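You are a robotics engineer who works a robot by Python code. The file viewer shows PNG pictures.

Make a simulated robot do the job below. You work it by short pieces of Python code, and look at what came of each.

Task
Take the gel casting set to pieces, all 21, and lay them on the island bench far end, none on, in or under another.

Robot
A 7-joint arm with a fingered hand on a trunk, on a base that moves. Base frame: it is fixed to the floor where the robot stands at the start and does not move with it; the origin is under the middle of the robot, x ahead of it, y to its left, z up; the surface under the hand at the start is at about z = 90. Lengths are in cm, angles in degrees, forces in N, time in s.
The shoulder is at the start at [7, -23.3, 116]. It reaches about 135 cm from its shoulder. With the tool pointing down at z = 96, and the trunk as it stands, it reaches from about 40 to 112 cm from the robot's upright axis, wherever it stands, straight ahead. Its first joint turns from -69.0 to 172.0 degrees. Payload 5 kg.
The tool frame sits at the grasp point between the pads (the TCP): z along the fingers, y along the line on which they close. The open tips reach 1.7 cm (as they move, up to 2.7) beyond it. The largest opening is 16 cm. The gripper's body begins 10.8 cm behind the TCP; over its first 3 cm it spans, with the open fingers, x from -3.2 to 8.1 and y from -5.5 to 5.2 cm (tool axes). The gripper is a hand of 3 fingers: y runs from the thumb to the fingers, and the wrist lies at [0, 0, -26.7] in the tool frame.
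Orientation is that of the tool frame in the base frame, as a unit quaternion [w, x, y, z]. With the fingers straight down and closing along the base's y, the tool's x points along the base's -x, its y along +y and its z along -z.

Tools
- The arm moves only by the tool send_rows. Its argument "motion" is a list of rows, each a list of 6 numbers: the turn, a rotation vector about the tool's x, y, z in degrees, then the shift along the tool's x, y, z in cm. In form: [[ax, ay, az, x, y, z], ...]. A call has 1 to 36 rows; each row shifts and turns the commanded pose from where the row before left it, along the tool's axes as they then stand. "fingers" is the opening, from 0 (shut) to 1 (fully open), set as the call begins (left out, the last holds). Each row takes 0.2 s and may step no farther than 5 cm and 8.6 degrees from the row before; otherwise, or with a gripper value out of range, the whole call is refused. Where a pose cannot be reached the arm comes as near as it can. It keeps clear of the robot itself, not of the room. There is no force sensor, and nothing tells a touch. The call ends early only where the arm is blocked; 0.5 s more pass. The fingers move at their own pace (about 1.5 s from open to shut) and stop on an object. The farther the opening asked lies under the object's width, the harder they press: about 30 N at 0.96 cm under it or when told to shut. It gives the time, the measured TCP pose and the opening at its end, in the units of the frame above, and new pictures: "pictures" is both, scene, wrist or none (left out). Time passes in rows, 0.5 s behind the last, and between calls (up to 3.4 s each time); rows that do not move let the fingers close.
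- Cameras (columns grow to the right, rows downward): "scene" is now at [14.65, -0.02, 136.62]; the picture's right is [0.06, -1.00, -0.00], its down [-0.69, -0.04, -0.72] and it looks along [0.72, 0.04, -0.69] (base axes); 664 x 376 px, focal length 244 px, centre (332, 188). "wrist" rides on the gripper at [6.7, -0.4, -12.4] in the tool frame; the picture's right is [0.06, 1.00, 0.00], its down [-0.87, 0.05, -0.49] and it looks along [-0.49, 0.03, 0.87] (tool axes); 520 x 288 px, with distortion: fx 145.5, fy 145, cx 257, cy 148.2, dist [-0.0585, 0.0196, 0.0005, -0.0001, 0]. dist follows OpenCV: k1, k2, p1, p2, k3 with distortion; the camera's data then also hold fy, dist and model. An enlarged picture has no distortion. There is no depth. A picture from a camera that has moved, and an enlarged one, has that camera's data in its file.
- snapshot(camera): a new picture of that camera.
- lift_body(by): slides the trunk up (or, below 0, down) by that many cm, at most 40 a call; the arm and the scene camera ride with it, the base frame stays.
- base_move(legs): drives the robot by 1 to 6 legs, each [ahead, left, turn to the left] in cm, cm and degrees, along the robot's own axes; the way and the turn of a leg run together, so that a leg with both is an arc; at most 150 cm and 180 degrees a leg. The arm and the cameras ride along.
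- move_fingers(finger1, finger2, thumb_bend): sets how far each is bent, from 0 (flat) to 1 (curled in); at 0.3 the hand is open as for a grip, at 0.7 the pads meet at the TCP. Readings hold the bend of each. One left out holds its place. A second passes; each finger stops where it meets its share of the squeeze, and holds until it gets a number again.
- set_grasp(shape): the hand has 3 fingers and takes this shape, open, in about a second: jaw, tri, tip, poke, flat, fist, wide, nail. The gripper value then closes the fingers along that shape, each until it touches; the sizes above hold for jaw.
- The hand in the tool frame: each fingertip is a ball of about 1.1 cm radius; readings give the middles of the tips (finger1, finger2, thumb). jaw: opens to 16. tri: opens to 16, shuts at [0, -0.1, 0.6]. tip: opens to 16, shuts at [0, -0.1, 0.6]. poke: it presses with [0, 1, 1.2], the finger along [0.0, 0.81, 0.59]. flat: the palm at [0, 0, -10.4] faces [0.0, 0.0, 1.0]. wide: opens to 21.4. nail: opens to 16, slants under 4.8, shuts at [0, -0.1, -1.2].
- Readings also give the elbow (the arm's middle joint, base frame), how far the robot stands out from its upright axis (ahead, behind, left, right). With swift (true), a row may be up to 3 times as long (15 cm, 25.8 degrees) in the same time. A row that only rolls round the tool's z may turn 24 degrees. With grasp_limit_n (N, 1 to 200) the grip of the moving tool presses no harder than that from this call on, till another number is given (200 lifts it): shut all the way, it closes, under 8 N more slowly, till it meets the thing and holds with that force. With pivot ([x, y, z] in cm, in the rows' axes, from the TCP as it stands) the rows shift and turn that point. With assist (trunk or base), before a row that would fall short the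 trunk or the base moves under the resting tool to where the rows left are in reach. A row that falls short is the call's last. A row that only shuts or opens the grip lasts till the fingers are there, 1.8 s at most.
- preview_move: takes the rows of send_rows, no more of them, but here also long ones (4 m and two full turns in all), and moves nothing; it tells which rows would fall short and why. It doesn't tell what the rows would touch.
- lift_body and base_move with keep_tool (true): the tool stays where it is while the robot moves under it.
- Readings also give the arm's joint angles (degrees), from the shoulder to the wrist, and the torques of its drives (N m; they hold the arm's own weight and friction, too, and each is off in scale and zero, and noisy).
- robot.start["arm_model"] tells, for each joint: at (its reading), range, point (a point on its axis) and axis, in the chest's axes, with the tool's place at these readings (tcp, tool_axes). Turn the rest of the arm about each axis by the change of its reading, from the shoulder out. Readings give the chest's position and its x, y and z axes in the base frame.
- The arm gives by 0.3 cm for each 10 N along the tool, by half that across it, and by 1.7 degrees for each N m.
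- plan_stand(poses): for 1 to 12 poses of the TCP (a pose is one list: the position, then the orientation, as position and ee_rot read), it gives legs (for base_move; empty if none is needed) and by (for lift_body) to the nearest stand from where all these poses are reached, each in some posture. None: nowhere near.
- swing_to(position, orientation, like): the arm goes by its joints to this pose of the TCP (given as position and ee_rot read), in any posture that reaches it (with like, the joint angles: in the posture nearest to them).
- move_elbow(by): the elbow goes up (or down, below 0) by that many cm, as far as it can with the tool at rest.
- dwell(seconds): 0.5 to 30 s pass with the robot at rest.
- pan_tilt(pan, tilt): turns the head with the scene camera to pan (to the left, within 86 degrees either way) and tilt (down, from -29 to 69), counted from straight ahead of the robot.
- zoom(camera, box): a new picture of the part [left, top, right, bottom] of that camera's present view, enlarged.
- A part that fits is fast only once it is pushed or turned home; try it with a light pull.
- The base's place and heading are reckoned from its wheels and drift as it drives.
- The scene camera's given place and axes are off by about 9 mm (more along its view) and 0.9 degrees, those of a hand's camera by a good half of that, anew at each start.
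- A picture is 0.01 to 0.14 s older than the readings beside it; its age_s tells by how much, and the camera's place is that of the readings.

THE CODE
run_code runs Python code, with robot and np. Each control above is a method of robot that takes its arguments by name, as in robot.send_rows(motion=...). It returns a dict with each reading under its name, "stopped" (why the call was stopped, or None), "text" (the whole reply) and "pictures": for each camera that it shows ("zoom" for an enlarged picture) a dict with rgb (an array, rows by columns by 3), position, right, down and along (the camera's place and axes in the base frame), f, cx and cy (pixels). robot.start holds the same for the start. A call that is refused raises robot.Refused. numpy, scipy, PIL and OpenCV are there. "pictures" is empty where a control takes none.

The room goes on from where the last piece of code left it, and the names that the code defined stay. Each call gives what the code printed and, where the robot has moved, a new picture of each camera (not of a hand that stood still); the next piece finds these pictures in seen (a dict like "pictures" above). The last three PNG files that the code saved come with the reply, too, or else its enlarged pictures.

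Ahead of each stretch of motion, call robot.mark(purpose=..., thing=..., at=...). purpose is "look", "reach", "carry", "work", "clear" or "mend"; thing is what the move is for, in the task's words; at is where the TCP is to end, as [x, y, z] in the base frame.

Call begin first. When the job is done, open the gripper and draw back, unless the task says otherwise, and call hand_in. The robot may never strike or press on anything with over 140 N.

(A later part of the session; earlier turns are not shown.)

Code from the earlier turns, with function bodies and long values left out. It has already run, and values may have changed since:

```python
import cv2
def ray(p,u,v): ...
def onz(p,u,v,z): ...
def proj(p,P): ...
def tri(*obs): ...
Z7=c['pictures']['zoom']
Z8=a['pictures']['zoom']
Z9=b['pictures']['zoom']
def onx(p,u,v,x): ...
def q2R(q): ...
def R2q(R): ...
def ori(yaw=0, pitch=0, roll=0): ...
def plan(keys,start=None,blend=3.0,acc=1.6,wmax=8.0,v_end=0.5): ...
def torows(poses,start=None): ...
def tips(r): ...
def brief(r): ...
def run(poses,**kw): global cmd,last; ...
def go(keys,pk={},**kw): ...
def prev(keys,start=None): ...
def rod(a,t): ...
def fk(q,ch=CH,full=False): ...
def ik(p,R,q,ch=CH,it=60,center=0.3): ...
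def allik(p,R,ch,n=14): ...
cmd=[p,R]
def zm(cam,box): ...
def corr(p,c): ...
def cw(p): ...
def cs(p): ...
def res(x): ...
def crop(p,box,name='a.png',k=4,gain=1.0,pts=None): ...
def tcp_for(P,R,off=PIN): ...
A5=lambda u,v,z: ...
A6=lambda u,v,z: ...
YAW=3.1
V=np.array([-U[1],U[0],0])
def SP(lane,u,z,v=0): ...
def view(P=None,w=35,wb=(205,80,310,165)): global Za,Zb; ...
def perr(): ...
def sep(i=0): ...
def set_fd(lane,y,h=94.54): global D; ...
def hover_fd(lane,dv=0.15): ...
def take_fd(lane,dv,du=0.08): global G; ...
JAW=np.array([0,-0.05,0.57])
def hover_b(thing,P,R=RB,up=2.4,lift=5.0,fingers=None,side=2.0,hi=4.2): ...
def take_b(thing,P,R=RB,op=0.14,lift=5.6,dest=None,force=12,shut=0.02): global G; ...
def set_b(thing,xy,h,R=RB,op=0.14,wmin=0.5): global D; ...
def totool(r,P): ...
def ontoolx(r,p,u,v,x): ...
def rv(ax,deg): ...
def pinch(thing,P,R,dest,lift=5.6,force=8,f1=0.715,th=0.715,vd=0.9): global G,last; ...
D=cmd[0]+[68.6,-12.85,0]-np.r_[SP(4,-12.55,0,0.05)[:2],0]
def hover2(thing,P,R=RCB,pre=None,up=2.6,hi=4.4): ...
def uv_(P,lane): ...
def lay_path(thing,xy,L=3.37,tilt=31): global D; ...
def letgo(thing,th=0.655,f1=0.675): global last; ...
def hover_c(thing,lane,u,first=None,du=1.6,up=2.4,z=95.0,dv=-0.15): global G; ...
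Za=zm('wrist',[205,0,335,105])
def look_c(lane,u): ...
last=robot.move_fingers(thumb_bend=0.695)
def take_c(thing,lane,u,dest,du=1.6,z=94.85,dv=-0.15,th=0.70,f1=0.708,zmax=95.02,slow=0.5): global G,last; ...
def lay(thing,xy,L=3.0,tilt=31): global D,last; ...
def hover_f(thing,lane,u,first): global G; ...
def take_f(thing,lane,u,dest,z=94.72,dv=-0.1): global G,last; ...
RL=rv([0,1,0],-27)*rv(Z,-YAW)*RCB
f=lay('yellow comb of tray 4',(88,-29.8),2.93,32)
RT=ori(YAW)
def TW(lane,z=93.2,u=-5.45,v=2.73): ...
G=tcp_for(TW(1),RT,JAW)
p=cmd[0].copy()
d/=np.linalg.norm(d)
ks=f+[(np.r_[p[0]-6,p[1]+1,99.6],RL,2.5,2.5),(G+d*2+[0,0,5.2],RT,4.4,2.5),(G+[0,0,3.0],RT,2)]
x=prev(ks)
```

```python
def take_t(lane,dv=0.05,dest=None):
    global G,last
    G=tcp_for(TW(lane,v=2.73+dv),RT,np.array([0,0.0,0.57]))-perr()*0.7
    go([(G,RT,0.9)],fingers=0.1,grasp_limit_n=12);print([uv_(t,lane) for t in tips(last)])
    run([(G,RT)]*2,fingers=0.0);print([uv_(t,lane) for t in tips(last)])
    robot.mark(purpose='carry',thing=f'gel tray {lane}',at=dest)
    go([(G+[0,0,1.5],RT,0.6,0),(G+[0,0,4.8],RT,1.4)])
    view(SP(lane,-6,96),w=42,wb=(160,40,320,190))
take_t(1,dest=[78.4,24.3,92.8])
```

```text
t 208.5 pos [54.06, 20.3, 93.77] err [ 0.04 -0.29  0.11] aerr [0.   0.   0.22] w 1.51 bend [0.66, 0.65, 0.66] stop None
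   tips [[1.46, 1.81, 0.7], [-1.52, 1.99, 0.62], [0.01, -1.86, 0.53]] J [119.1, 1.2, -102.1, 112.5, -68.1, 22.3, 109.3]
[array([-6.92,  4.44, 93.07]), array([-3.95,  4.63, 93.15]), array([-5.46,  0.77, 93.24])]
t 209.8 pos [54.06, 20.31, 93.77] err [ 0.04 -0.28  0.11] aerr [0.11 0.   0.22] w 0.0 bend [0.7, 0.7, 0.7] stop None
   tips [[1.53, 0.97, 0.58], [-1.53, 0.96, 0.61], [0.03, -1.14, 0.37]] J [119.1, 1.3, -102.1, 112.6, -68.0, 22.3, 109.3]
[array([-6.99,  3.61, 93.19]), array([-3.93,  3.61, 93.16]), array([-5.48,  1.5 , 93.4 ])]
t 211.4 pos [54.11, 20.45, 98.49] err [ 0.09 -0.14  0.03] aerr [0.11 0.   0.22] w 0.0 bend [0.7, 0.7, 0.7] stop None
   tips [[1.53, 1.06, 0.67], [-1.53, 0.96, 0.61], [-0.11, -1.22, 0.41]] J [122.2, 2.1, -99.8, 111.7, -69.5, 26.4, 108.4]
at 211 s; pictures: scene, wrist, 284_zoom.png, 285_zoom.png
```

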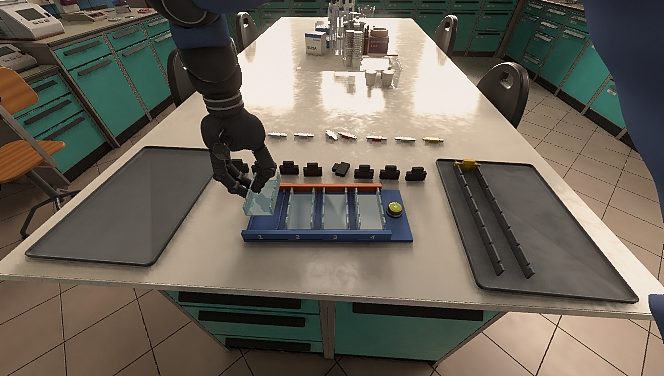

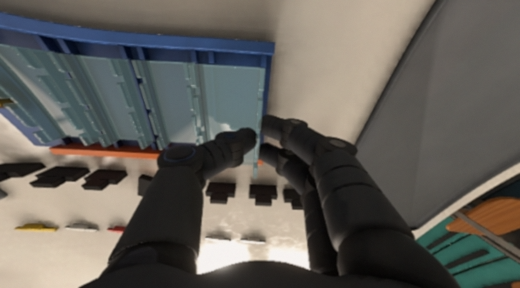

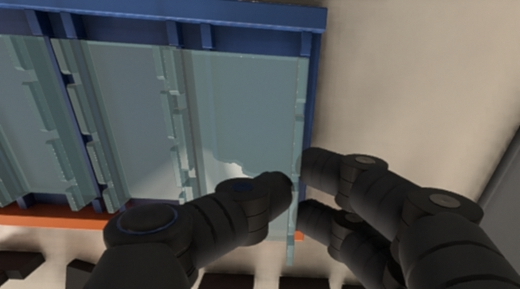

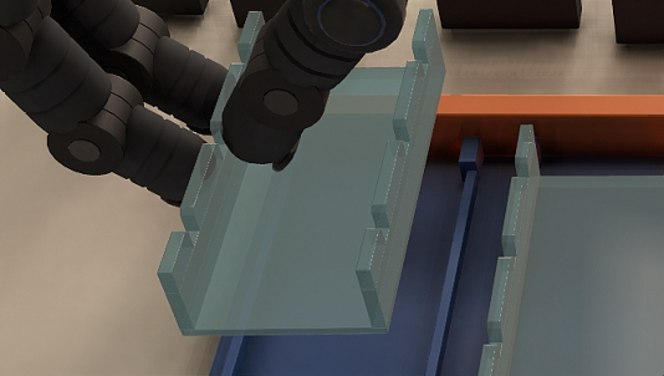

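```python
R0=ori(0)
def set_t(lane,y):
    global D,last
    D=np.array([78.4,y+2.73,92.68]);p=cmd[0].copy()
    robot.mark(purpose='carry',thing=f'gel tray {lane}',at=D.tolist())
    go([(p+(D-p)*[.15,.15,0]+[0,0,0.6],RT,3,2),(np.r_[D[:2],p[2]+0.6],R0,3.5,1.8),(D+[0,0,1.4],R0,2,0.5),(D,R0,0.7)])
    robot.mark(purpose='clear',thing=f'gel tray {lane}',at=(D+[0,0,4]).tolist())
    run([(D,R0)],fingers=0.11)
def hover_t(lane):
    G=tcp_for(TW(lane),RT,JAW)
    robot.mark(purpose='reach',thing=f'gel tray {lane}',at=G.tolist())
    p=cmd[0].copy();d=(p-G)*[1,1,0];d/=np.linalg.norm(d)
    go([(p+[0,0,5.8],R0,1.8,2),(G+d*2+[0,0,4.8],RT,4.4,2),(G+[0,0,2.9],RT,2)]);print([uv_(t,lane) for t in tips(last)]);view(TW(lane))
    print(proj(cw(Za),[SP(lane,u,93.9,2.73) for u in(-3,-5.9,-9.5)]))
set_t(1,21.5)
hover_t(2)
```

```text
t 214.6 pos [78.41, 24.23, 92.83] err [0.01 0.   0.15] aerr [0.23 0.11 0.11] w 0.0 bend [0.7, 0.7, 0.7] stop None
   tips [[1.53, 1.06, 0.67], [-1.53, 0.96, 0.61], [-0.11, -1.22, 0.41]] J [116.2, -6.7, -114.7, 76.7, -68.5, 31.4, 83.6]
t 215.7 pos [78.44, 24.22, 92.86] err [ 0.04 -0.01  0.18] aerr [0.23 0.11 0.11] w 1.64 bend [0.65, 0.66, 0.66] stop None
   tips [[1.54, 1.91, 0.65], [-1.51, 1.85, 0.62], [0.06, -2.01, 0.55]] J [116.2, -6.7, -114.8, 76.7, -68.5, 31.4, 83.6]
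t 218.6 pos [54.6, 12.29, 96.67] err [ 0.11 -0.17  0.  ] aerr [ 0.11  0.12 -0.12] w 1.65 bend [0.66, 0.66, 0.66] stop None
   tips [[1.54, 1.91, 0.65], [-1.52, 1.9, 0.73], [0.06, -2.01, 0.55]] J [121.9, 9.8, -102.3, 119.0, -68.7, 24.1, 107.2]
[array([-6.89,  4.52, 96.03]), array([-3.83,  4.5 , 95.94]), array([-5.42,  0.6 , 96.12])]
[[259.29 231.96]
 [264.58 157.9 ]
 [272.59  45.73]]
at 219 s; pictures: scene, wrist, 290_zoom.png, 291_zoom.png
```

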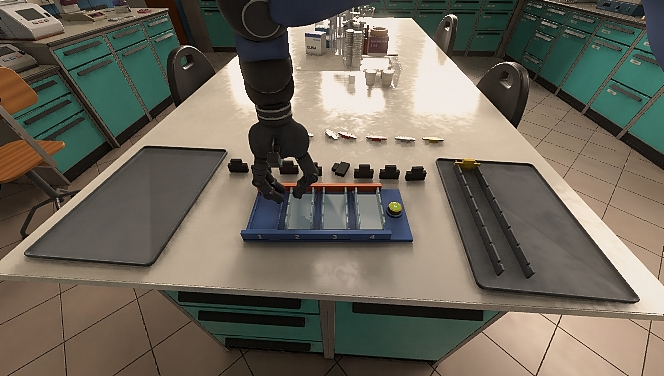

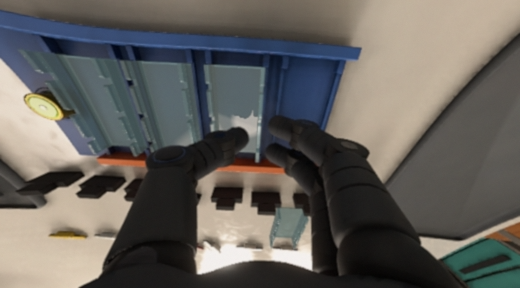

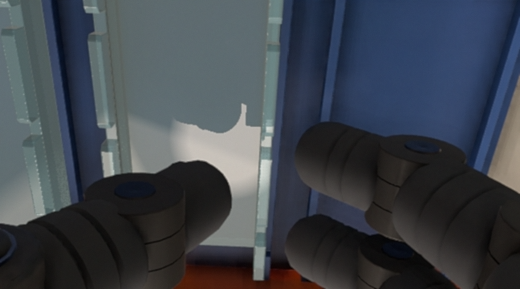

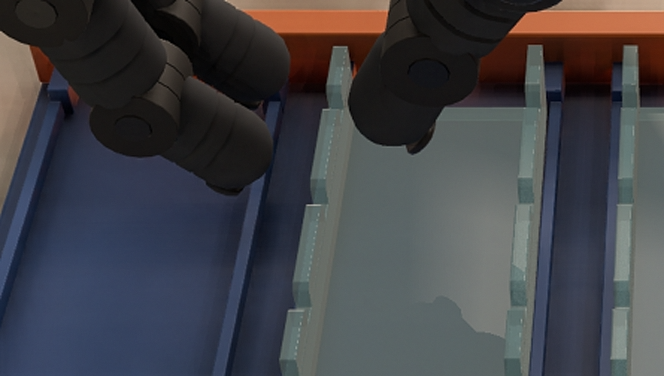

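```python
def take_t(lane,dv=0.0,dest=None):
    global G,last
    G=tcp_for(TW(lane,v=2.73+dv),RT,np.array([0,-0.05,0.57]))-perr()*0.7
    go([(G,RT,0.9)],grasp_limit_n=12);print([uv_(t,lane) for t in tips(last)])
    run([(G,RT)]*2,fingers=0.0);print([uv_(t,lane) for t in tips(last)])
    robot.mark(purpose='carry',thing=f'gel tray {lane}',at=dest)
    go([(G+[0,0,1.5],RT,0.6,0),(G+[0,0,4.8],RT,1.4)])
    view(SP(lane,-6,96),w=42,wb=(160,40,320,190))
take_t(2,dest=[78.4,13,92.8])
```

```text
t 219.8 pos [54.45, 12.37, 93.96] err [ 0.03 -0.21  0.19] aerr [-0.    0.11 -0.12] w 1.65 bend [0.66, 0.66, 0.66] stop None
   tips [[1.54, 1.91, 0.65], [-1.52, 1.9, 0.73], [0.06, -2.01, 0.55]] J [119.7, 9.3, -103.3, 119.4, -68.2, 21.4, 107.8]
[array([-7.03,  4.61, 93.31]), array([-3.97,  4.59, 93.23]), array([-5.56,  0.68, 93.41])]
t 221.1 pos [54.41, 12.34, 93.88] err [-0.01 -0.24  0.11] aerr [ 0.11  0.12 -0.12] w 0.0 bend [0.7, 0.7, 0.7] stop None
   tips [[1.51, 0.98, 0.67], [-1.49, 1.0, 0.58], [0.05, -1.13, 0.45]] J [119.6, 9.3, -103.3, 119.4, -68.2, 21.3, 107.8]
[array([-7.05,  3.65, 93.21]), array([-4.05,  3.66, 93.3 ]), array([-5.59,  1.54, 93.43])]
t 222.8 pos [54.52, 12.35, 98.85] err [ 0.1  -0.23  0.28] aerr [ 0.11  0.12 -0.12] w 0.0 bend [0.7, 0.7, 0.7] stop None
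   tips [[1.51, 1.03, 0.58], [-1.49, 1.0, 0.58], [0.05, -1.13, 0.45]] J [122.9, 10.1, -101.1, 118.4, -69.6, 25.9, 106.8]
at 223 s; pictures: scene, wrist, 296_zoom.png, 297_zoom.png
```

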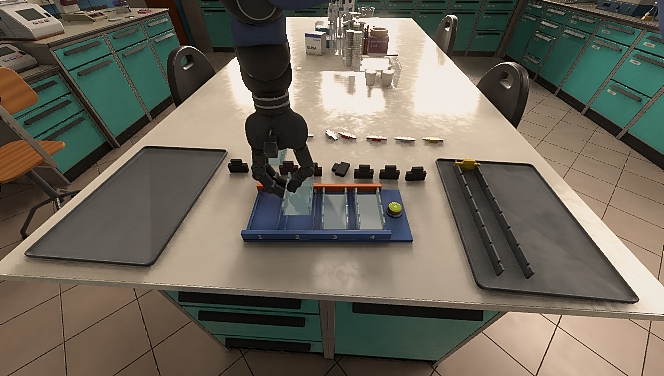

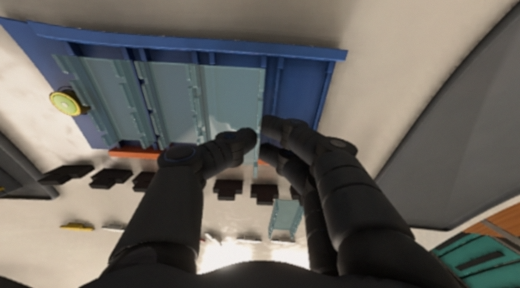

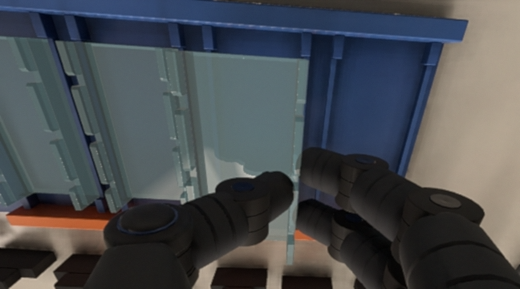

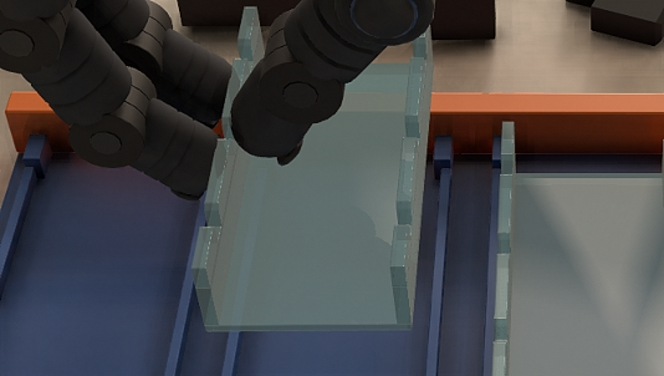

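```python
def set_t(lane,y,h=92.8):
    global D,last
    D=np.array([78.4,y+2.73,h]);p=cmd[0].copy()
    robot.mark(purpose='carry',thing=f'gel tray {lane}',at=D.tolist())
    go([(p+(D-p)*[.15,.15,0]+[0,0,0.6],RT,3,2),(np.r_[D[:2],p[2]+0.6],R0,3.5,1.8),(D+[0,0,1.4],R0,2,0.5),(D,R0,0.7)])
    robot.mark(purpose='clear',thing=f'gel tray {lane}',at=(D+[0,0,4]).tolist())
    run([(D,R0)],fingers=0.11)
set_t(2,10.2)
hover_t(3)
```

```text
t 225.8 pos [78.59, 12.77, 92.9] err [ 0.19 -0.16  0.1 ] aerr [0.   0.23 0.34] w 0.0 bend [0.72, 0.72, 0.72] stop None
   tips [[1.45, 0.53, 0.59], [-1.5, 0.59, 0.4], [0.0, -0.57, 0.32]] J [117.0, 4.3, -114.9, 87.4, -68.8, 27.8, 81.9]
t 226.8 pos [78.59, 12.77, 92.89] err [ 0.19 -0.16  0.09] aerr [0.11 0.23 0.34] w 1.85 bend [0.66, 0.66, 0.65] stop None
   tips [[1.51, 2.0, 0.52], [-1.5, 1.83, 0.67], [-0.01, -2.06, 0.44]] J [117.0, 4.3, -114.9, 87.4, -68.8, 27.8, 82.0]
t 229.7 pos [55.07, 4.22, 96.88] err [ 0.14 -0.25  0.21] aerr [ 0.    0.   -0.24] w 1.86 bend [0.66, 0.66, 0.65] stop None
   tips [[1.51, 2.0, 0.52], [-1.5, 1.83, 0.67], [-0.01, -2.06, 0.44]] J [123.1, 17.9, -104.7, 124.5, -68.7, 23.4, 104.0]
[array([-6.82,  4.53, 96.36]), array([-3.81,  4.35, 96.21]), array([-5.32,  0.46, 96.44])]
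[[261.93 228.79]
 [267.46 154.  ]
 [275.85  40.55]]
at 230 s; pictures: scene, wrist, 302_zoom.png, 303_zoom.png
```

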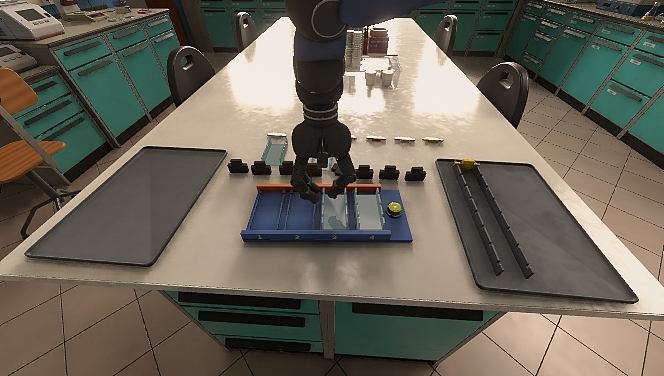

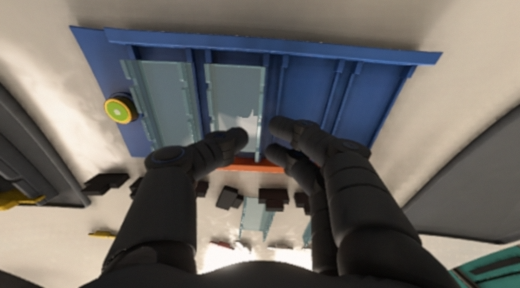

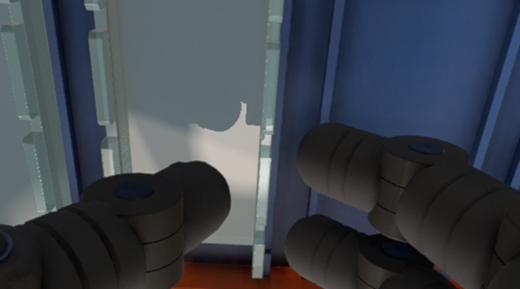

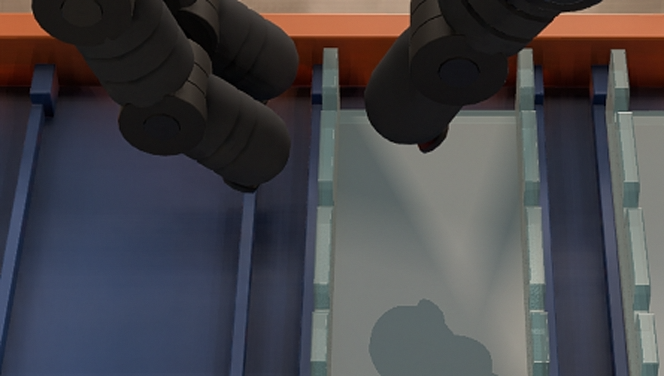

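```python
Za=zm('wrist',[200,175,330,260]);Zb=zm('scene',[255,120,365,185])
crop(Za,(0,0,520,289),'a.png',2,1.2);crop(Zb,(0,0,664,376),'b.png',2,1.2)
```

```text
at 230 s; pictures: a.png, b.png
```

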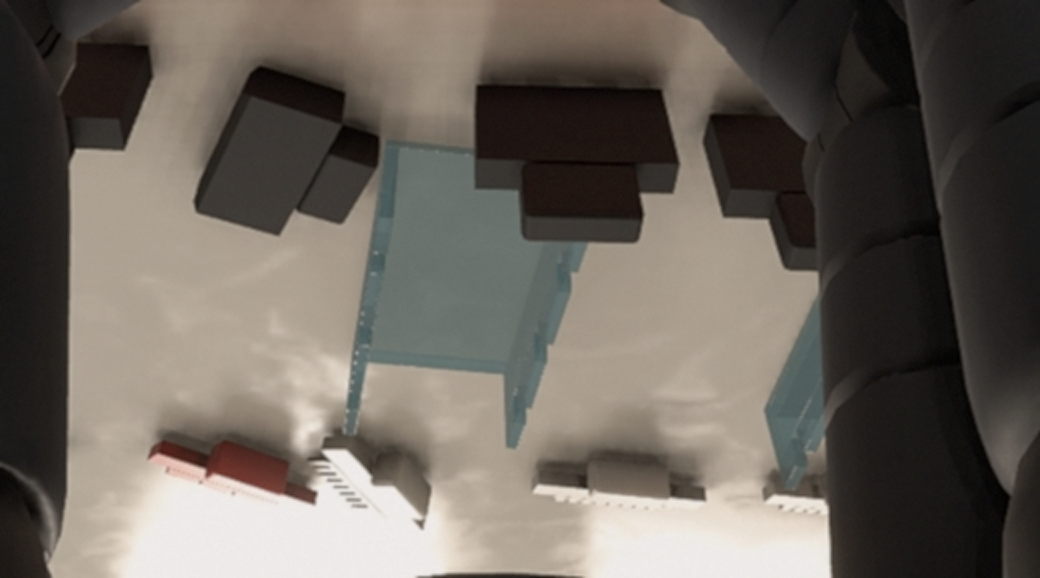

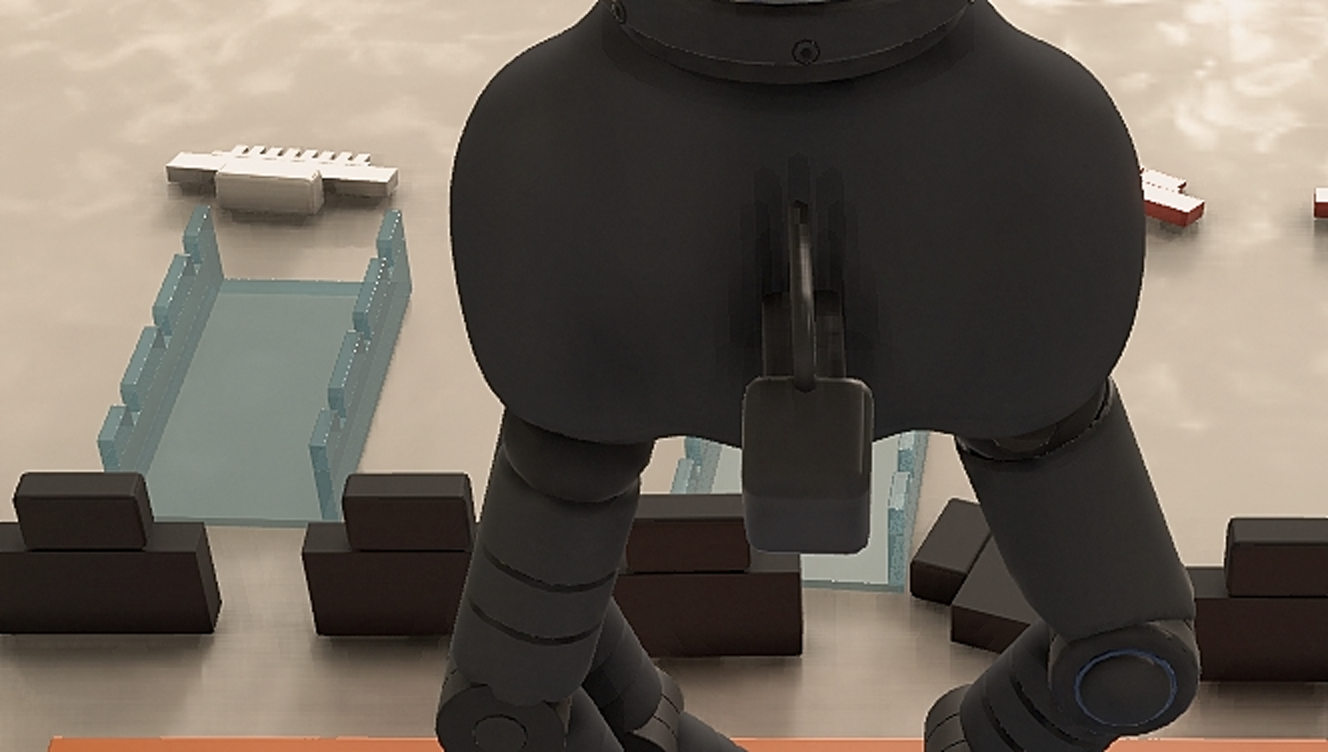

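```python
za=cw(Za);zb=cs(Zb)
print('tray2 near right bottom',onz(za,193,70,90.0),onz(zb,452,295,90.05),'far',onz(za,184,181,90.5),onz(za,253,186,90.5),'wall tops far',onz(za,175,217,92.9),onz(za,256,223,92.9))
print('dam tab',onz(za,189,69,90.2),onz(za,187,85,91.1),onz(za,171,111,91.1))
view(TW(3));zb=cs(Zb);za=cw(Za)
W=tri((zb,331,49),(za,257,277));print('wall top far end',uv_(W[0],3),W[1])
xe=W[0][0]
print('floor top',onx(zb,430,111,xe+0.1),'floor bottom',onx(zb,430,125,xe+0.1))
print('rib',tri((zb,249,200),(za,329,100)))
```

```text
tray2 near right bottom [70.58  3.56 90.  ] [70.94  3.73 90.05] far [80.93  3.73 90.5 ] [80.97  8.52 90.5 ] wall tops far [80.85  3.37 92.9 ] [80.95  8.63 92.9 ]
dam tab [70.3   3.33 90.2 ] [70.59  3.31 91.1 ] [72.93  2.52 91.1 ]
wall top far end [-0.92  2.78 94.  ] [0.11, 0.11]
floor top [59.55  2.05 91.6 ] floor bottom [59.55  2.05 91.03]
rib (array([52.03,  6.  , 95.73]), [0.2, 0.2])
at 230 s; pictures: 307_zoom.png, 308_zoom.png
```

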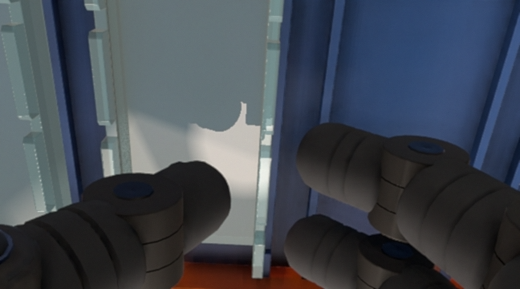

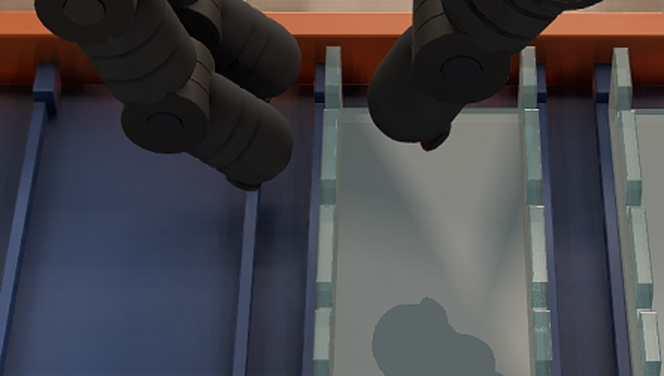

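```python
lane=3
G=tcp_for(SP(3,-5.25,93.02,2.73),RT,np.array([0,-0.05,0.57]))-perr()*0.8
robot.mark(purpose='reach',thing='gel tray 3',at=G.tolist())
go([(G+[0,0,1],RT,0.9,0),(G,RT,0.5)],grasp_limit_n=14);print([uv_(t,lane) for t in tips(last)])
run([(G,RT)]*2,fingers=0.0);print([uv_(t,lane) for t in tips(last)]);zg=last['position'][2]
if tips(last)[2,2]<93.3:
    D=np.array([78.6,-9.3+2.73,zg-1.05]);p=cmd[0].copy()
    robot.mark(purpose='carry',thing='gel tray 3',at=D.tolist())
    go([(p+[0,0,1.2],RT,0.8,0),(p+[0,0,4.7],RT,2.0,1.0),(np.r_[D[:2],p[2]+4.7],R0,3.2,1.8),(D+[0,0,1.2],R0,2,0.5),(D,R0,0.8)],pk=dict(acc=1.2))
    print(tips(last))
view(cmd[0]+[0,-2.7,-1],w=42,wb=(160,40,320,190))
```

```text
t 231.0 pos [55.16, 4.58, 93.55] err [ 0.15 -0.1   0.13] aerr [-0.    0.11 -0.12] w 1.86 bend [0.66, 0.66, 0.65] stop None
   tips [[1.51, 2.0, 0.52], [-1.5, 1.83, 0.67], [-0.01, -2.06, 0.44]] J [120.4, 17.1, -105.9, 124.7, -68.1, 20.1, 104.5]
[array([-6.72,  4.88, 93.03]), array([-3.71,  4.7 , 92.88]), array([-5.2 ,  0.82, 93.11])]
t 232.4 pos [55.17, 4.56, 93.58] err [ 0.16 -0.12  0.16] aerr [ 0.11  0.   -0.12] w 0.02 bend [0.7, 0.7, 0.7] stop None
   tips [[1.55, 1.02, 0.66], [-1.48, 0.96, 0.62], [-0.01, -1.12, 0.48]] J [120.4, 17.1, -105.9, 124.7, -68.1, 20.0, 104.4]
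[array([-6.75,  3.88, 92.92]), array([-3.72,  3.82, 92.96]), array([-5.19,  1.74, 93.1 ])]
t 236.3 pos [78.58, -6.71, 92.55] err [-0.02 -0.14  0.02] aerr [0.   0.34 0.23] w 0.02 bend [0.7, 0.7, 0.7] stop None
   tips [[1.55, 1.02, 0.66], [-1.44, 0.97, 0.67], [-0.01, -1.12, 0.48]] J [119.1, 21.7, -118.3, 98.3, -69.8, 24.1, 74.0]
[[77.02 -5.7  91.9 ]
 [80.01 -5.73 91.87]
 [78.59 -7.83 92.07]]
at 236 s; pictures: scene, wrist, 312_zoom.png, 313_zoom.png
```

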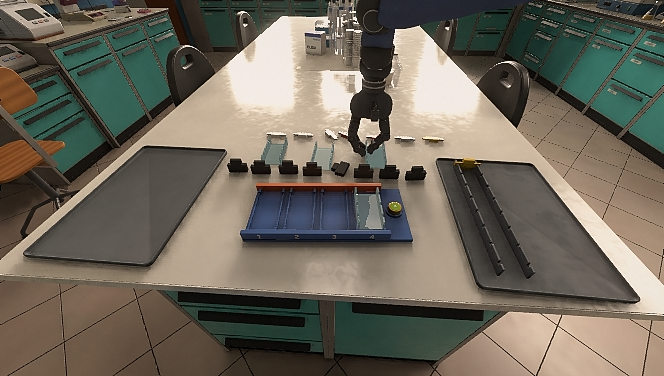

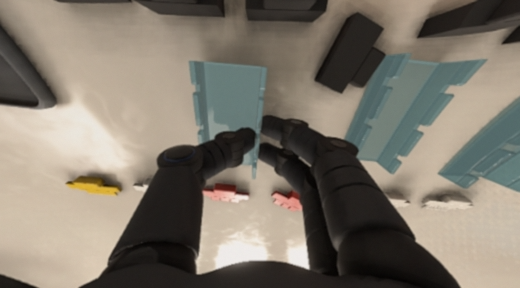

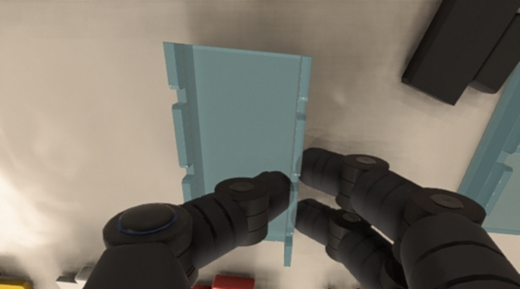

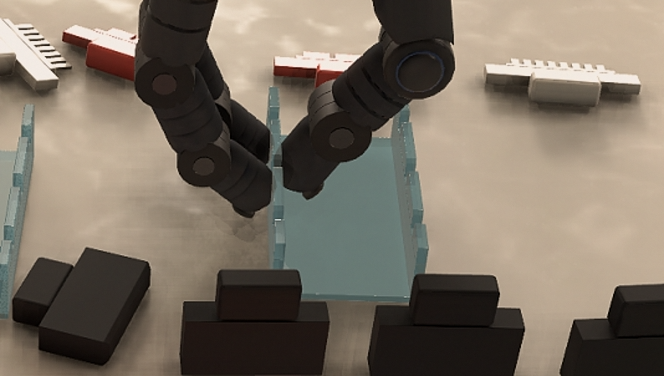

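```python
robot.mark(purpose='clear',thing='gel tray 3',at=(cmd[0]+[0,0,3]).tolist())
run([(cmd[0].copy(),R0)],fingers=0.12)
R2_=ori(-2.2);Pm=np.array([76.8,8.95,92.15]);G=tcp_for(Pm,R2_,JAW)
robot.mark(purpose='mend',thing='gel tray 2, which slipped',at=G.tolist())
p=cmd[0].copy()
go([(p+[0,0,3.8],R0,1.6,1.2),(G+[0,0,3.8],R2_,3.5,1.0),(G+[0,0,2.7],R2_,1.5)])
view(Pm,w=35,wb=(175,40,320,190));print(tips(last),proj(cw(Za),[Pm+[dx,-0.04*dx,0.75] for dx in(-5,0,4)]))
```

```text
t 237.6 pos [78.58, -6.72, 92.59] err [-0.02 -0.15  0.06] aerr [0.   0.34 0.23] w 1.88 bend [0.66, 0.65, 0.66] stop None
   tips [[1.49, 2.01, 0.56], [-1.44, 1.92, 0.58], [0.0, -2.2, 0.51]] J [119.1, 21.6, -118.3, 98.3, -69.8, 24.1, 74.0]
t 239.9 pos [76.81, 8.96, 95.55] err [ 0.01 -0.04  0.13] aerr [-0.11  0.23  0.37] w 1.95 bend [0.65, 0.65, 0.66] stop None
   tips [[1.49, 2.01, 0.56], [-1.44, 1.92, 0.58], [0.0, -2.2, 0.51]] J [118.6, 8.9, -112.8, 92.1, -71.2, 27.5, 83.9]
[[75.38 11.02 94.99]
 [78.31 10.83 94.96]
 [76.74  6.76 95.04]] [[288.42  85.08]
 [281.16 175.25]
 [276.75 229.96]]
at 240 s; pictures: scene, wrist, 317_zoom.png, 318_zoom.png
```

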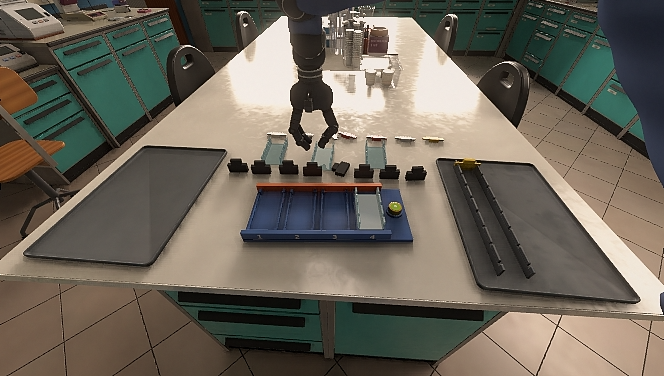

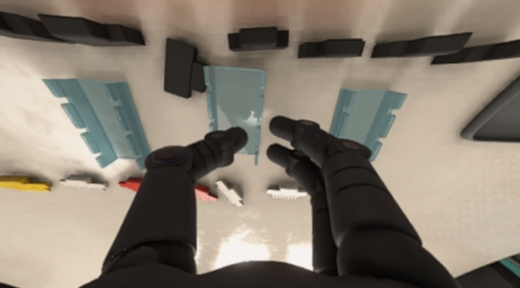

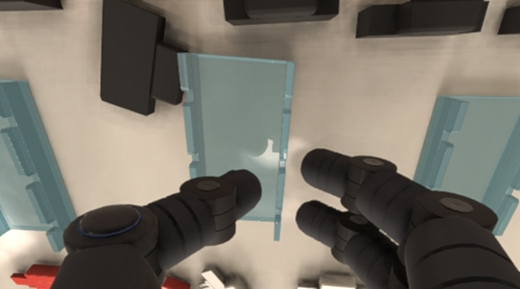

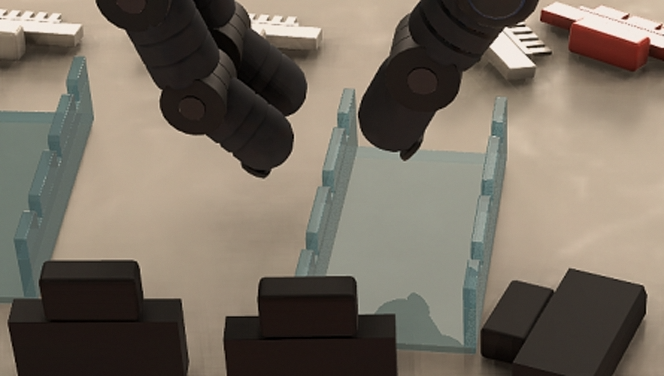

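```python
G=tcp_for(Pm+[0,0.02,-0.05],R2_,JAW)-perr()*0.8
go([(G+[0,0,1],R2_,0.9,0),(G,R2_,0.5)]);print(tips(last))
run([(G,R2_)]*2,fingers=0.0)
D=G+[1.4,4.3,-0.03]
robot.mark(purpose='mend',thing='gel tray 2, which slipped',at=D.tolist())
go([(G+[0.1,0.5,0.6],R2_,0.8,0.4),(D+[0,-0.2,0.6],R0,1.3,0.3),(D,R0,0.6)]);print(tips(last))
robot.mark(purpose='clear',thing='gel tray 2',at=(D+[0,0,4]).tolist())
run([(D,R0)],fingers=0.11)
hover_t(4)
```

```text
t 241.3 pos [76.91, 8.93, 92.6] err [ 0.11 -0.12  0.03] aerr [-0.11  0.23  0.25] w 1.95 bend [0.65, 0.65, 0.66] stop None
   tips [[1.49, 2.01, 0.56], [-1.44, 1.92, 0.58], [0.0, -2.2, 0.51]] J [116.6, 8.9, -113.2, 92.5, -70.4, 25.3, 84.4]
[[75.49 10.99 92.04]
 [78.41 10.8  92.01]
 [76.83  6.73 92.09]]
t 242.8 pos [76.9, 8.93, 92.61] err [ 0.1  -0.12  0.04] aerr [-0.11  0.23  0.25] w 0.04 bend [0.7, 0.7, 0.7] stop None
   tips [[1.48, 1.09, 0.66], [-1.49, 1.07, 0.57], [-0.08, -0.98, 0.51]] J [116.6, 8.9, -113.2, 92.5, -70.3, 25.3, 84.4]
t 244.3 pos [78.26, 13.22, 92.53] err [ 0.06 -0.13 -0.01] aerr [0.   0.11 0.  ] w 0.03 bend [0.7, 0.7, 0.7] stop None
   tips [[1.48, 1.09, 0.66], [-1.49, 1.07, 0.57], [-0.08, -0.98, 0.51]] J [116.1, 4.3, -113.5, 87.3, -69.9, 26.6, 82.3]
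[[76.78 14.31 91.87]
 [79.75 14.29 91.96]
 [78.34 12.24 92.02]]
t 245.5 pos [78.26, 13.21, 92.58] err [ 0.06 -0.14  0.04] aerr [0.11 0.   0.  ] w 1.71 bend [0.66, 0.66, 0.66] stop None
   tips [[1.44, 1.86, 0.64], [-1.55, 1.96, 0.57], [-0.01, -2.02, 0.57]] J [116.1, 4.4, -113.4, 87.3, -69.9, 26.6, 82.3]
t 248.5 pos [55.37, -3.81, 96.86] err [ 0.01 -0.29  0.19] aerr [-0.23 -0.12 -0.12] w 1.72 bend [0.66, 0.66, 0.66] stop None
   tips [[1.44, 1.86, 0.64], [-1.55, 1.96, 0.57], [-0.01, -2.02, 0.57]] J [126.8, 25.5, -109.8, 128.8, -67.1, 23.5, 99.2]
[array([-6.89,  4.35, 96.21]), array([-3.9 ,  4.44, 96.29]), array([-5.45,  0.47, 96.3 ])]
[[259.74 231.25]
 [265.04 157.61]
 [273.06  46.15]]
at 249 s; pictures: scene, wrist, 325_zoom.png, 326_zoom.png
```

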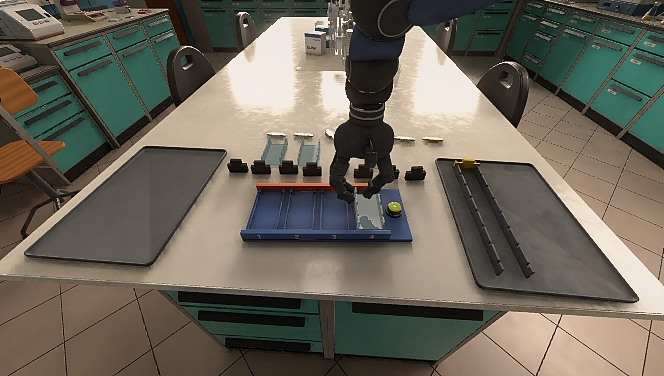

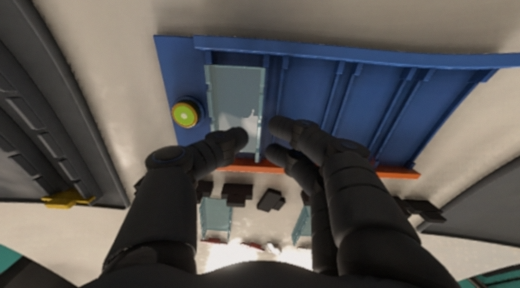

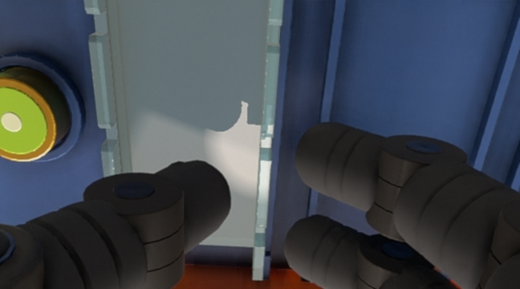

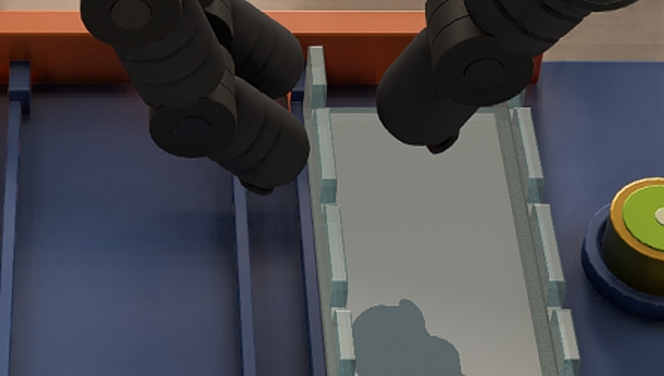

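```python
lane=4
G=tcp_for(SP(4,-5.25,93.02,2.70),RT,np.array([0,-0.05,0.57]))-perr()*0.7
robot.mark(purpose='reach',thing='gel tray 4',at=G.tolist())
go([(G+[0,0,1],RT,0.9,0),(G,RT,0.5)],grasp_limit_n=14);print([uv_(t,lane) for t in tips(last)])
run([(G,RT)]*2,fingers=0.0);print([uv_(t,lane) for t in tips(last)]);zg=last['position'][2]
assert tips(last)[2,2]<93.3
D=np.array([78.6,-20.3+2.73,zg-1.05]);p=cmd[0].copy()
robot.mark(purpose='carry',thing='gel tray 4',at=D.tolist())
go([(p+[0,0,1.2],RT,0.8,0),(p+[0,0,4.7],RT,2.0,1.0),(np.r_[D[:2],p[2]+4.7],R0,3.2,1.8),(D+[0,0,1.2],R0,2,0.5),(D,R0,0.8)],pk=dict(acc=1.2))
assert last['bend'][2]<0.712
robot.mark(purpose='clear',thing='gel tray 4',at=(D+[0,0,4]).tolist())
run([(D,R0)],fingers=0.11)
LV=np.array([55.0,-12.5,92.45]);G=tcp_for(LV-0.27*V,RT,JAW)
robot.mark(purpose='reach',thing='bubble level',at=G.tolist())
p=cmd[0].copy();d=(p-G)*[1,1,0];d/=np.linalg.norm(d)
go([(p+[0,0,5.8],R0,1.8,2),(G+d*2+[0,0,5.2],RT,4.4,2),(G+[0,0,3.0],RT,2)])
view(LV,w=28);print(tips(last),proj(cw(Za),[55,-12.5,93.11]))
```

```text
t 250.0 pos [55.51, -3.43, 93.65] err [-0.04 -0.1   0.19] aerr [-0.11 -0.    0.11] w 1.72 bend [0.66, 0.66, 0.66] stop None
   tips [[1.44, 1.86, 0.64], [-1.55, 1.96, 0.57], [-0.01, -2.02, 0.57]] J [124.0, 24.8, -110.8, 128.9, -66.7, 20.2, 99.5]
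[array([-6.74,  4.72, 93.01]), array([-3.75,  4.82, 93.08]), array([-5.28,  0.84, 93.08])]
t 251.3 pos [55.62, -3.43, 93.52] err [ 0.07 -0.1   0.06] aerr [-0.11 -0.   -0.01] w 0.08 bend [0.7, 0.7, 0.7] stop None
   tips [[1.46, 1.02, 0.62], [-1.51, 0.9, 0.58], [-0.04, -1.07, 0.38]] J [123.9, 24.9, -110.8, 129.0, -66.6, 20.1, 99.6]
[array([-6.64,  3.87, 92.9 ]), array([-3.67,  3.75, 92.94]), array([-5.14,  1.78, 93.14])]
t 255.3 pos [78.63, -17.61, 92.61] err [ 0.03 -0.04  0.14] aerr [ 0.23 -0.11  0.23] w 0.07 bend [0.7, 0.7, 0.7] stop None
   tips [[1.46, 1.02, 0.62], [-1.5, 1.05, 0.64], [-0.04, -1.07, 0.38]] J [122.3, 30.0, -123.7, 101.4, -68.5, 23.5, 67.3]
t 256.4 pos [78.64, -17.6, 92.62] err [ 0.04 -0.03  0.15] aerr [ 0.23 -0.11  0.23] w 1.74 bend [0.66, 0.66, 0.66] stop None
   tips [[1.53, 1.86, 0.67], [-1.57, 1.89, 0.58], [0.01, -2.06, 0.61]] J [122.3, 30.0, -123.7, 101.4, -68.5, 23.5, 67.3]
t 259.4 pos [55.15, -12.83, 96.11] err [ 0.14 -0.11  0.09] aerr [0.   0.   0.11] w 1.72 bend [0.66, 0.66, 0.66] stop None
   tips [[1.53, 1.86, 0.67], [-1.57, 1.89, 0.58], [0.01, -2.06, 0.61]] J [128.8, 35.1, -114.3, 133.0, -68.5, 22.2, 92.2]
[[ 53.52 -11.06  95.44]
 [ 56.61 -10.86  95.53]
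 [ 55.26 -14.89  95.5 ]] [[269.31 166.08]]
at 259 s; pictures: scene, wrist, 333_zoom.png, 334_zoom.png
```

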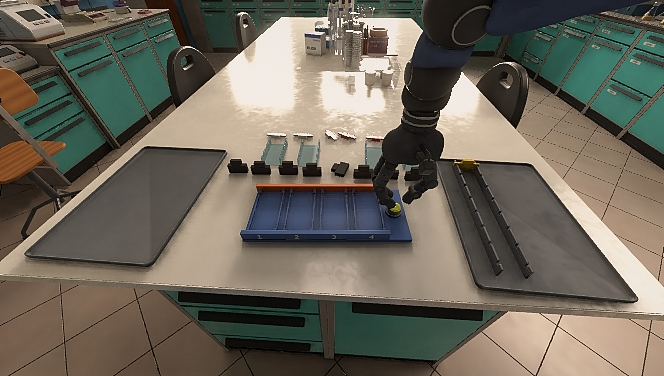

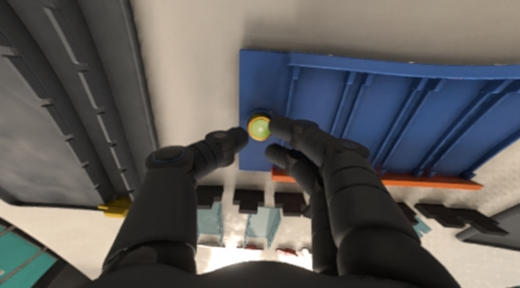

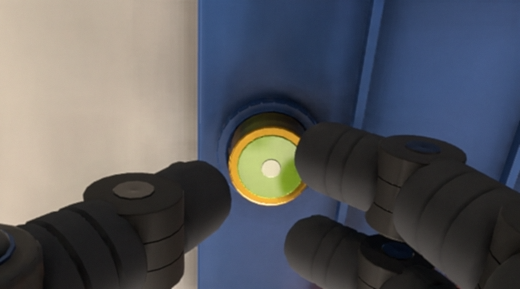

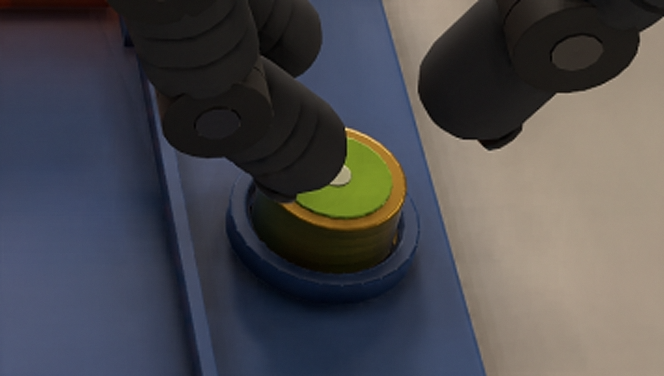

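```python
LV=np.array([55.05,-12.45,92.48]);G=tcp_for(LV-0.28*V,RT,np.array([0,-0.08,0.57]))-perr()*0.8
go([(G+[0,0,2.4],RT,0.5,0),(G+[0,0,1],RT,0.9,0),(G,RT,0.5)],fingers=0.2,grasp_limit_n=12);print(tips(last))
run([(G,RT)]*2,fingers=0.07);print(tips(last));zg=last['position'][2]
robot.mark(purpose='carry',thing='bubble level',at=[55.5,-21,zg-1])
go([(G+[0,0,1.2],RT,0.6)]);print(tips(last))
view(LV,w=28)
```

```text
t 260.9 pos [54.92, -12.71, 93.03] err [-0.03 -0.15  0.05] aerr [0.   0.   0.11] w 3.23 bend [0.62, 0.62, 0.62] stop None
   tips [[1.45, 2.55, 0.66], [-1.54, 2.58, 0.6], [-0.05, -2.75, 0.5]] J [126.0, 34.7, -115.0, 133.4, -67.8, 18.7, 92.7]
[[ 53.33 -10.25  92.37]
 [ 56.31 -10.05  92.43]
 [ 55.12 -15.45  92.53]]
t 262.0 pos [54.93, -12.67, 93.05] err [-0.02 -0.11  0.07] aerr [0.11 0.   0.11] w 1.98 bend [0.65, 0.65, 0.65] stop None
   tips [[1.54, 2.1, 0.68], [-1.53, 2.12, 0.71], [-0.06, -2.08, 0.45]] J [126.0, 34.8, -115.0, 133.5, -67.8, 18.7, 92.7]
[[ 53.27 -10.66  92.37]
 [ 56.34 -10.47  92.34]
 [ 55.11 -14.74  92.6 ]]
t 263.1 pos [55.04, -12.63, 94.25] err [ 0.09 -0.07  0.07] aerr [0.   0.   0.11] w 1.87 bend [0.65, 0.65, 0.65] stop None
   tips [[1.51, 2.0, 0.61], [-1.44, 1.99, 0.7], [0.05, -2.05, 0.44]] J [127.4, 34.7, -115.1, 133.4, -67.7, 20.1, 92.7]
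[[ 53.42 -10.72  93.64]
 [ 56.37 -10.56  93.55]
 [ 55.1  -14.68  93.81]]
at 263 s; pictures: scene, wrist, 339_zoom.png, 340_zoom.png
```

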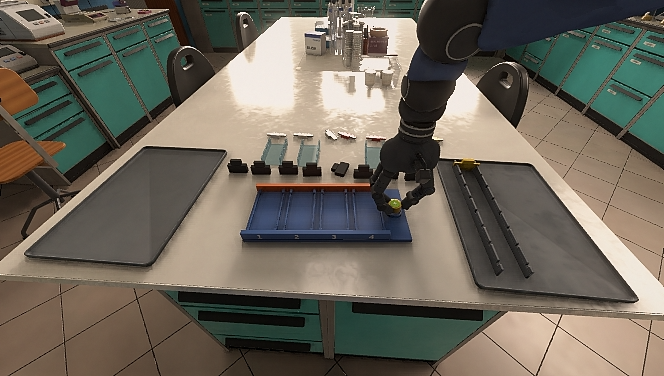

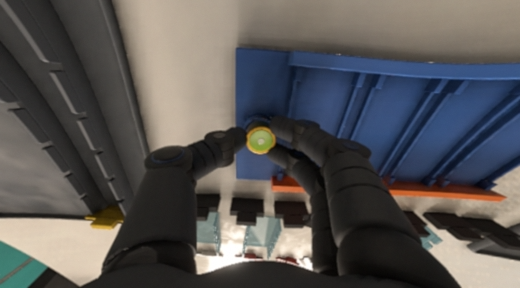

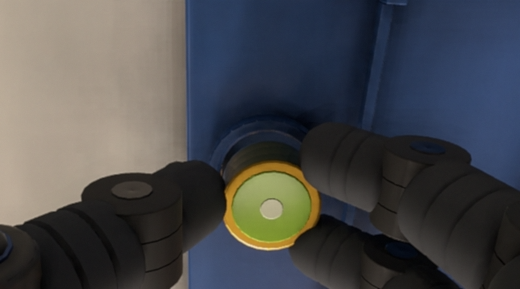

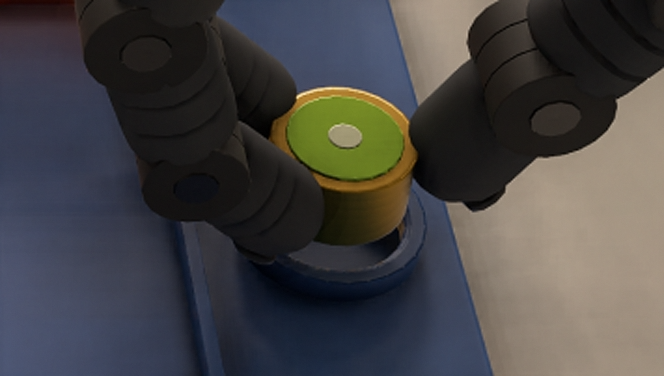

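```python
D=np.array([55.6,-21.1,92.03]);p=cmd[0].copy()
robot.mark(purpose='carry',thing='bubble level',at=D.tolist())
go([(np.r_[D[:2],p[2]+0.3],RT,2.0,1.0),(D,RT,0.6)]);print(tips(last))
robot.mark(purpose='clear',thing='bubble level',at=[58,-21,104])
run([(D,RT)],fingers=0.22)
go([(D+[0,0,4],RT,1.5,2),(np.array([58,-21,104.]),RT,3)])
Za=zm('wrist',[250,60,420,170]);Zb=zm('scene',[235,172,420,250])
```

```text
t 265.4 pos [55.76, -21.24, 92.16] err [ 0.16 -0.14  0.13] aerr [0.   0.   0.11] w 1.87 bend [0.65, 0.65, 0.65] stop None
   tips [[1.51, 2.0, 0.61], [-1.44, 1.99, 0.7], [0.04, -2.26, 0.47]] J [127.9, 43.8, -119.7, 134.1, -70.4, 17.4, 83.1]
[[ 54.14 -19.33  91.55]
 [ 57.09 -19.17  91.46]
 [ 55.85 -23.5   91.69]]
t 266.5 pos [55.75, -21.23, 92.15] err [ 0.15 -0.13  0.12] aerr [0.   0.   0.11] w 3.36 bend [0.61, 0.61, 0.62] stop None
   tips [[1.48, 2.79, 0.61], [-1.49, 2.83, 0.68], [-0.06, -2.84, 0.54]] J [127.8, 43.8, -119.7, 134.1, -70.4, 17.4, 83.1]
t 268.4 pos [58.13, -21.17, 104.11] err [ 0.13 -0.17  0.11] aerr [ 0.11  0.   -0.01] w 3.38 bend [0.61, 0.61, 0.62] stop None
   tips [[1.48, 2.79, 0.61], [-1.59, 2.9, 0.76], [-0.06, -2.84, 0.54]] J [139.7, 41.7, -120.4, 128.0, -72.3, 30.9, 78.1]
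at 268 s; pictures: scene, wrist, 345_zoom.png, 346_zoom.png
```

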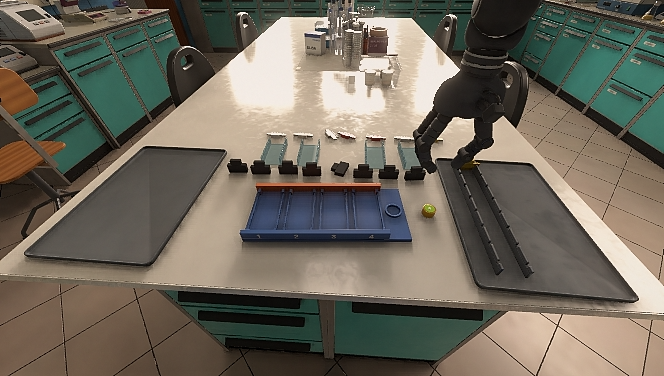

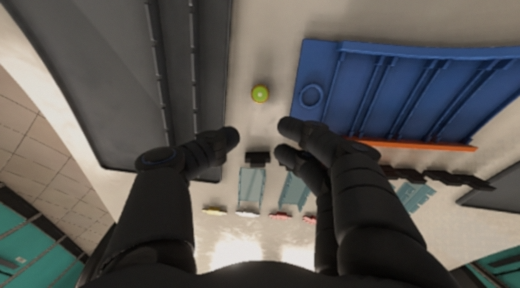

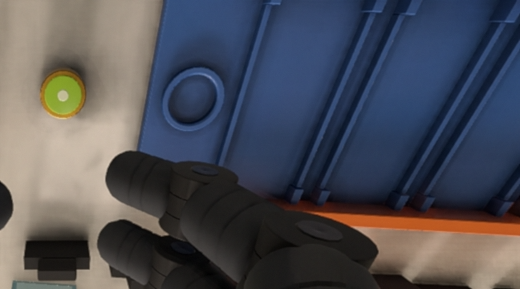

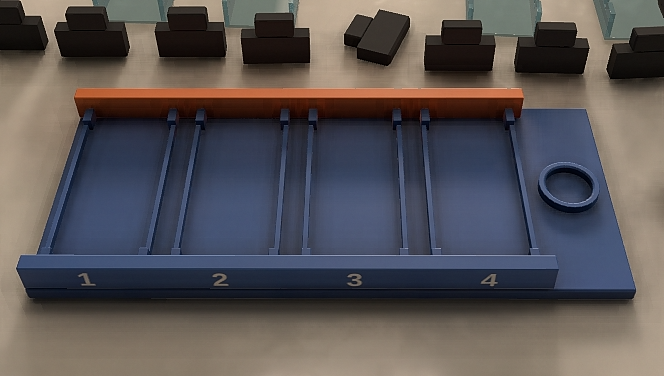

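```python
N9=zm('scene',[352,200,422,246]);N8=zm('scene',[236,174,296,208]);N7=zm('scene',[350,175,410,215])
def shift(A,B,box,z):
    a=cv2.cvtColor(A['rgb'],cv2.COLOR_RGB2GRAY).astype(np.float32);b=cv2.cvtColor(B['rgb'],cv2.COLOR_RGB2GRAY).astype(np.float32)
    t=a[box[1]:box[3],box[0]:box[2]];m=cv2.matchTemplate(b,t,cv2.TM_CCOEFF_NORMED);_,s,_,(x,y)=cv2.minMaxLoc(m)
    cx,cy=(box[2]-box[0])/2,(box[3]-box[1])/2
    return round(s,2),onz(cs(B),x+cx,y+cy,z)-onz(cs(A),box[0]+cx,box[1]+cy,z)
print('FR corner',shift(Z9,N9,(490,280,570,360),90.5),'digit 4',shift(Z9,N9,(170,280,240,322),92))
print('bar L',shift(Z8,N8,(200,90,250,145),93.2),'BR',shift(Z7,N7,(470,110,540,170),91))
crop(N7,(0,0,664,376),'a.png',2,1.5);crop(N8,(0,0,664,376),'b.png',2,1.5)
```

```text
FR corner (1.0, array([-0.01,  0.01,  0.  ])) digit 4 (0.98, array([-0.01,  0.  ,  0.  ]))
bar L (0.93, array([-0.03,  0.  ,  0.  ])) BR (0.93, array([0.02, 0.  , 0.  ]))
at 268 s; pictures: a.png, b.png
```

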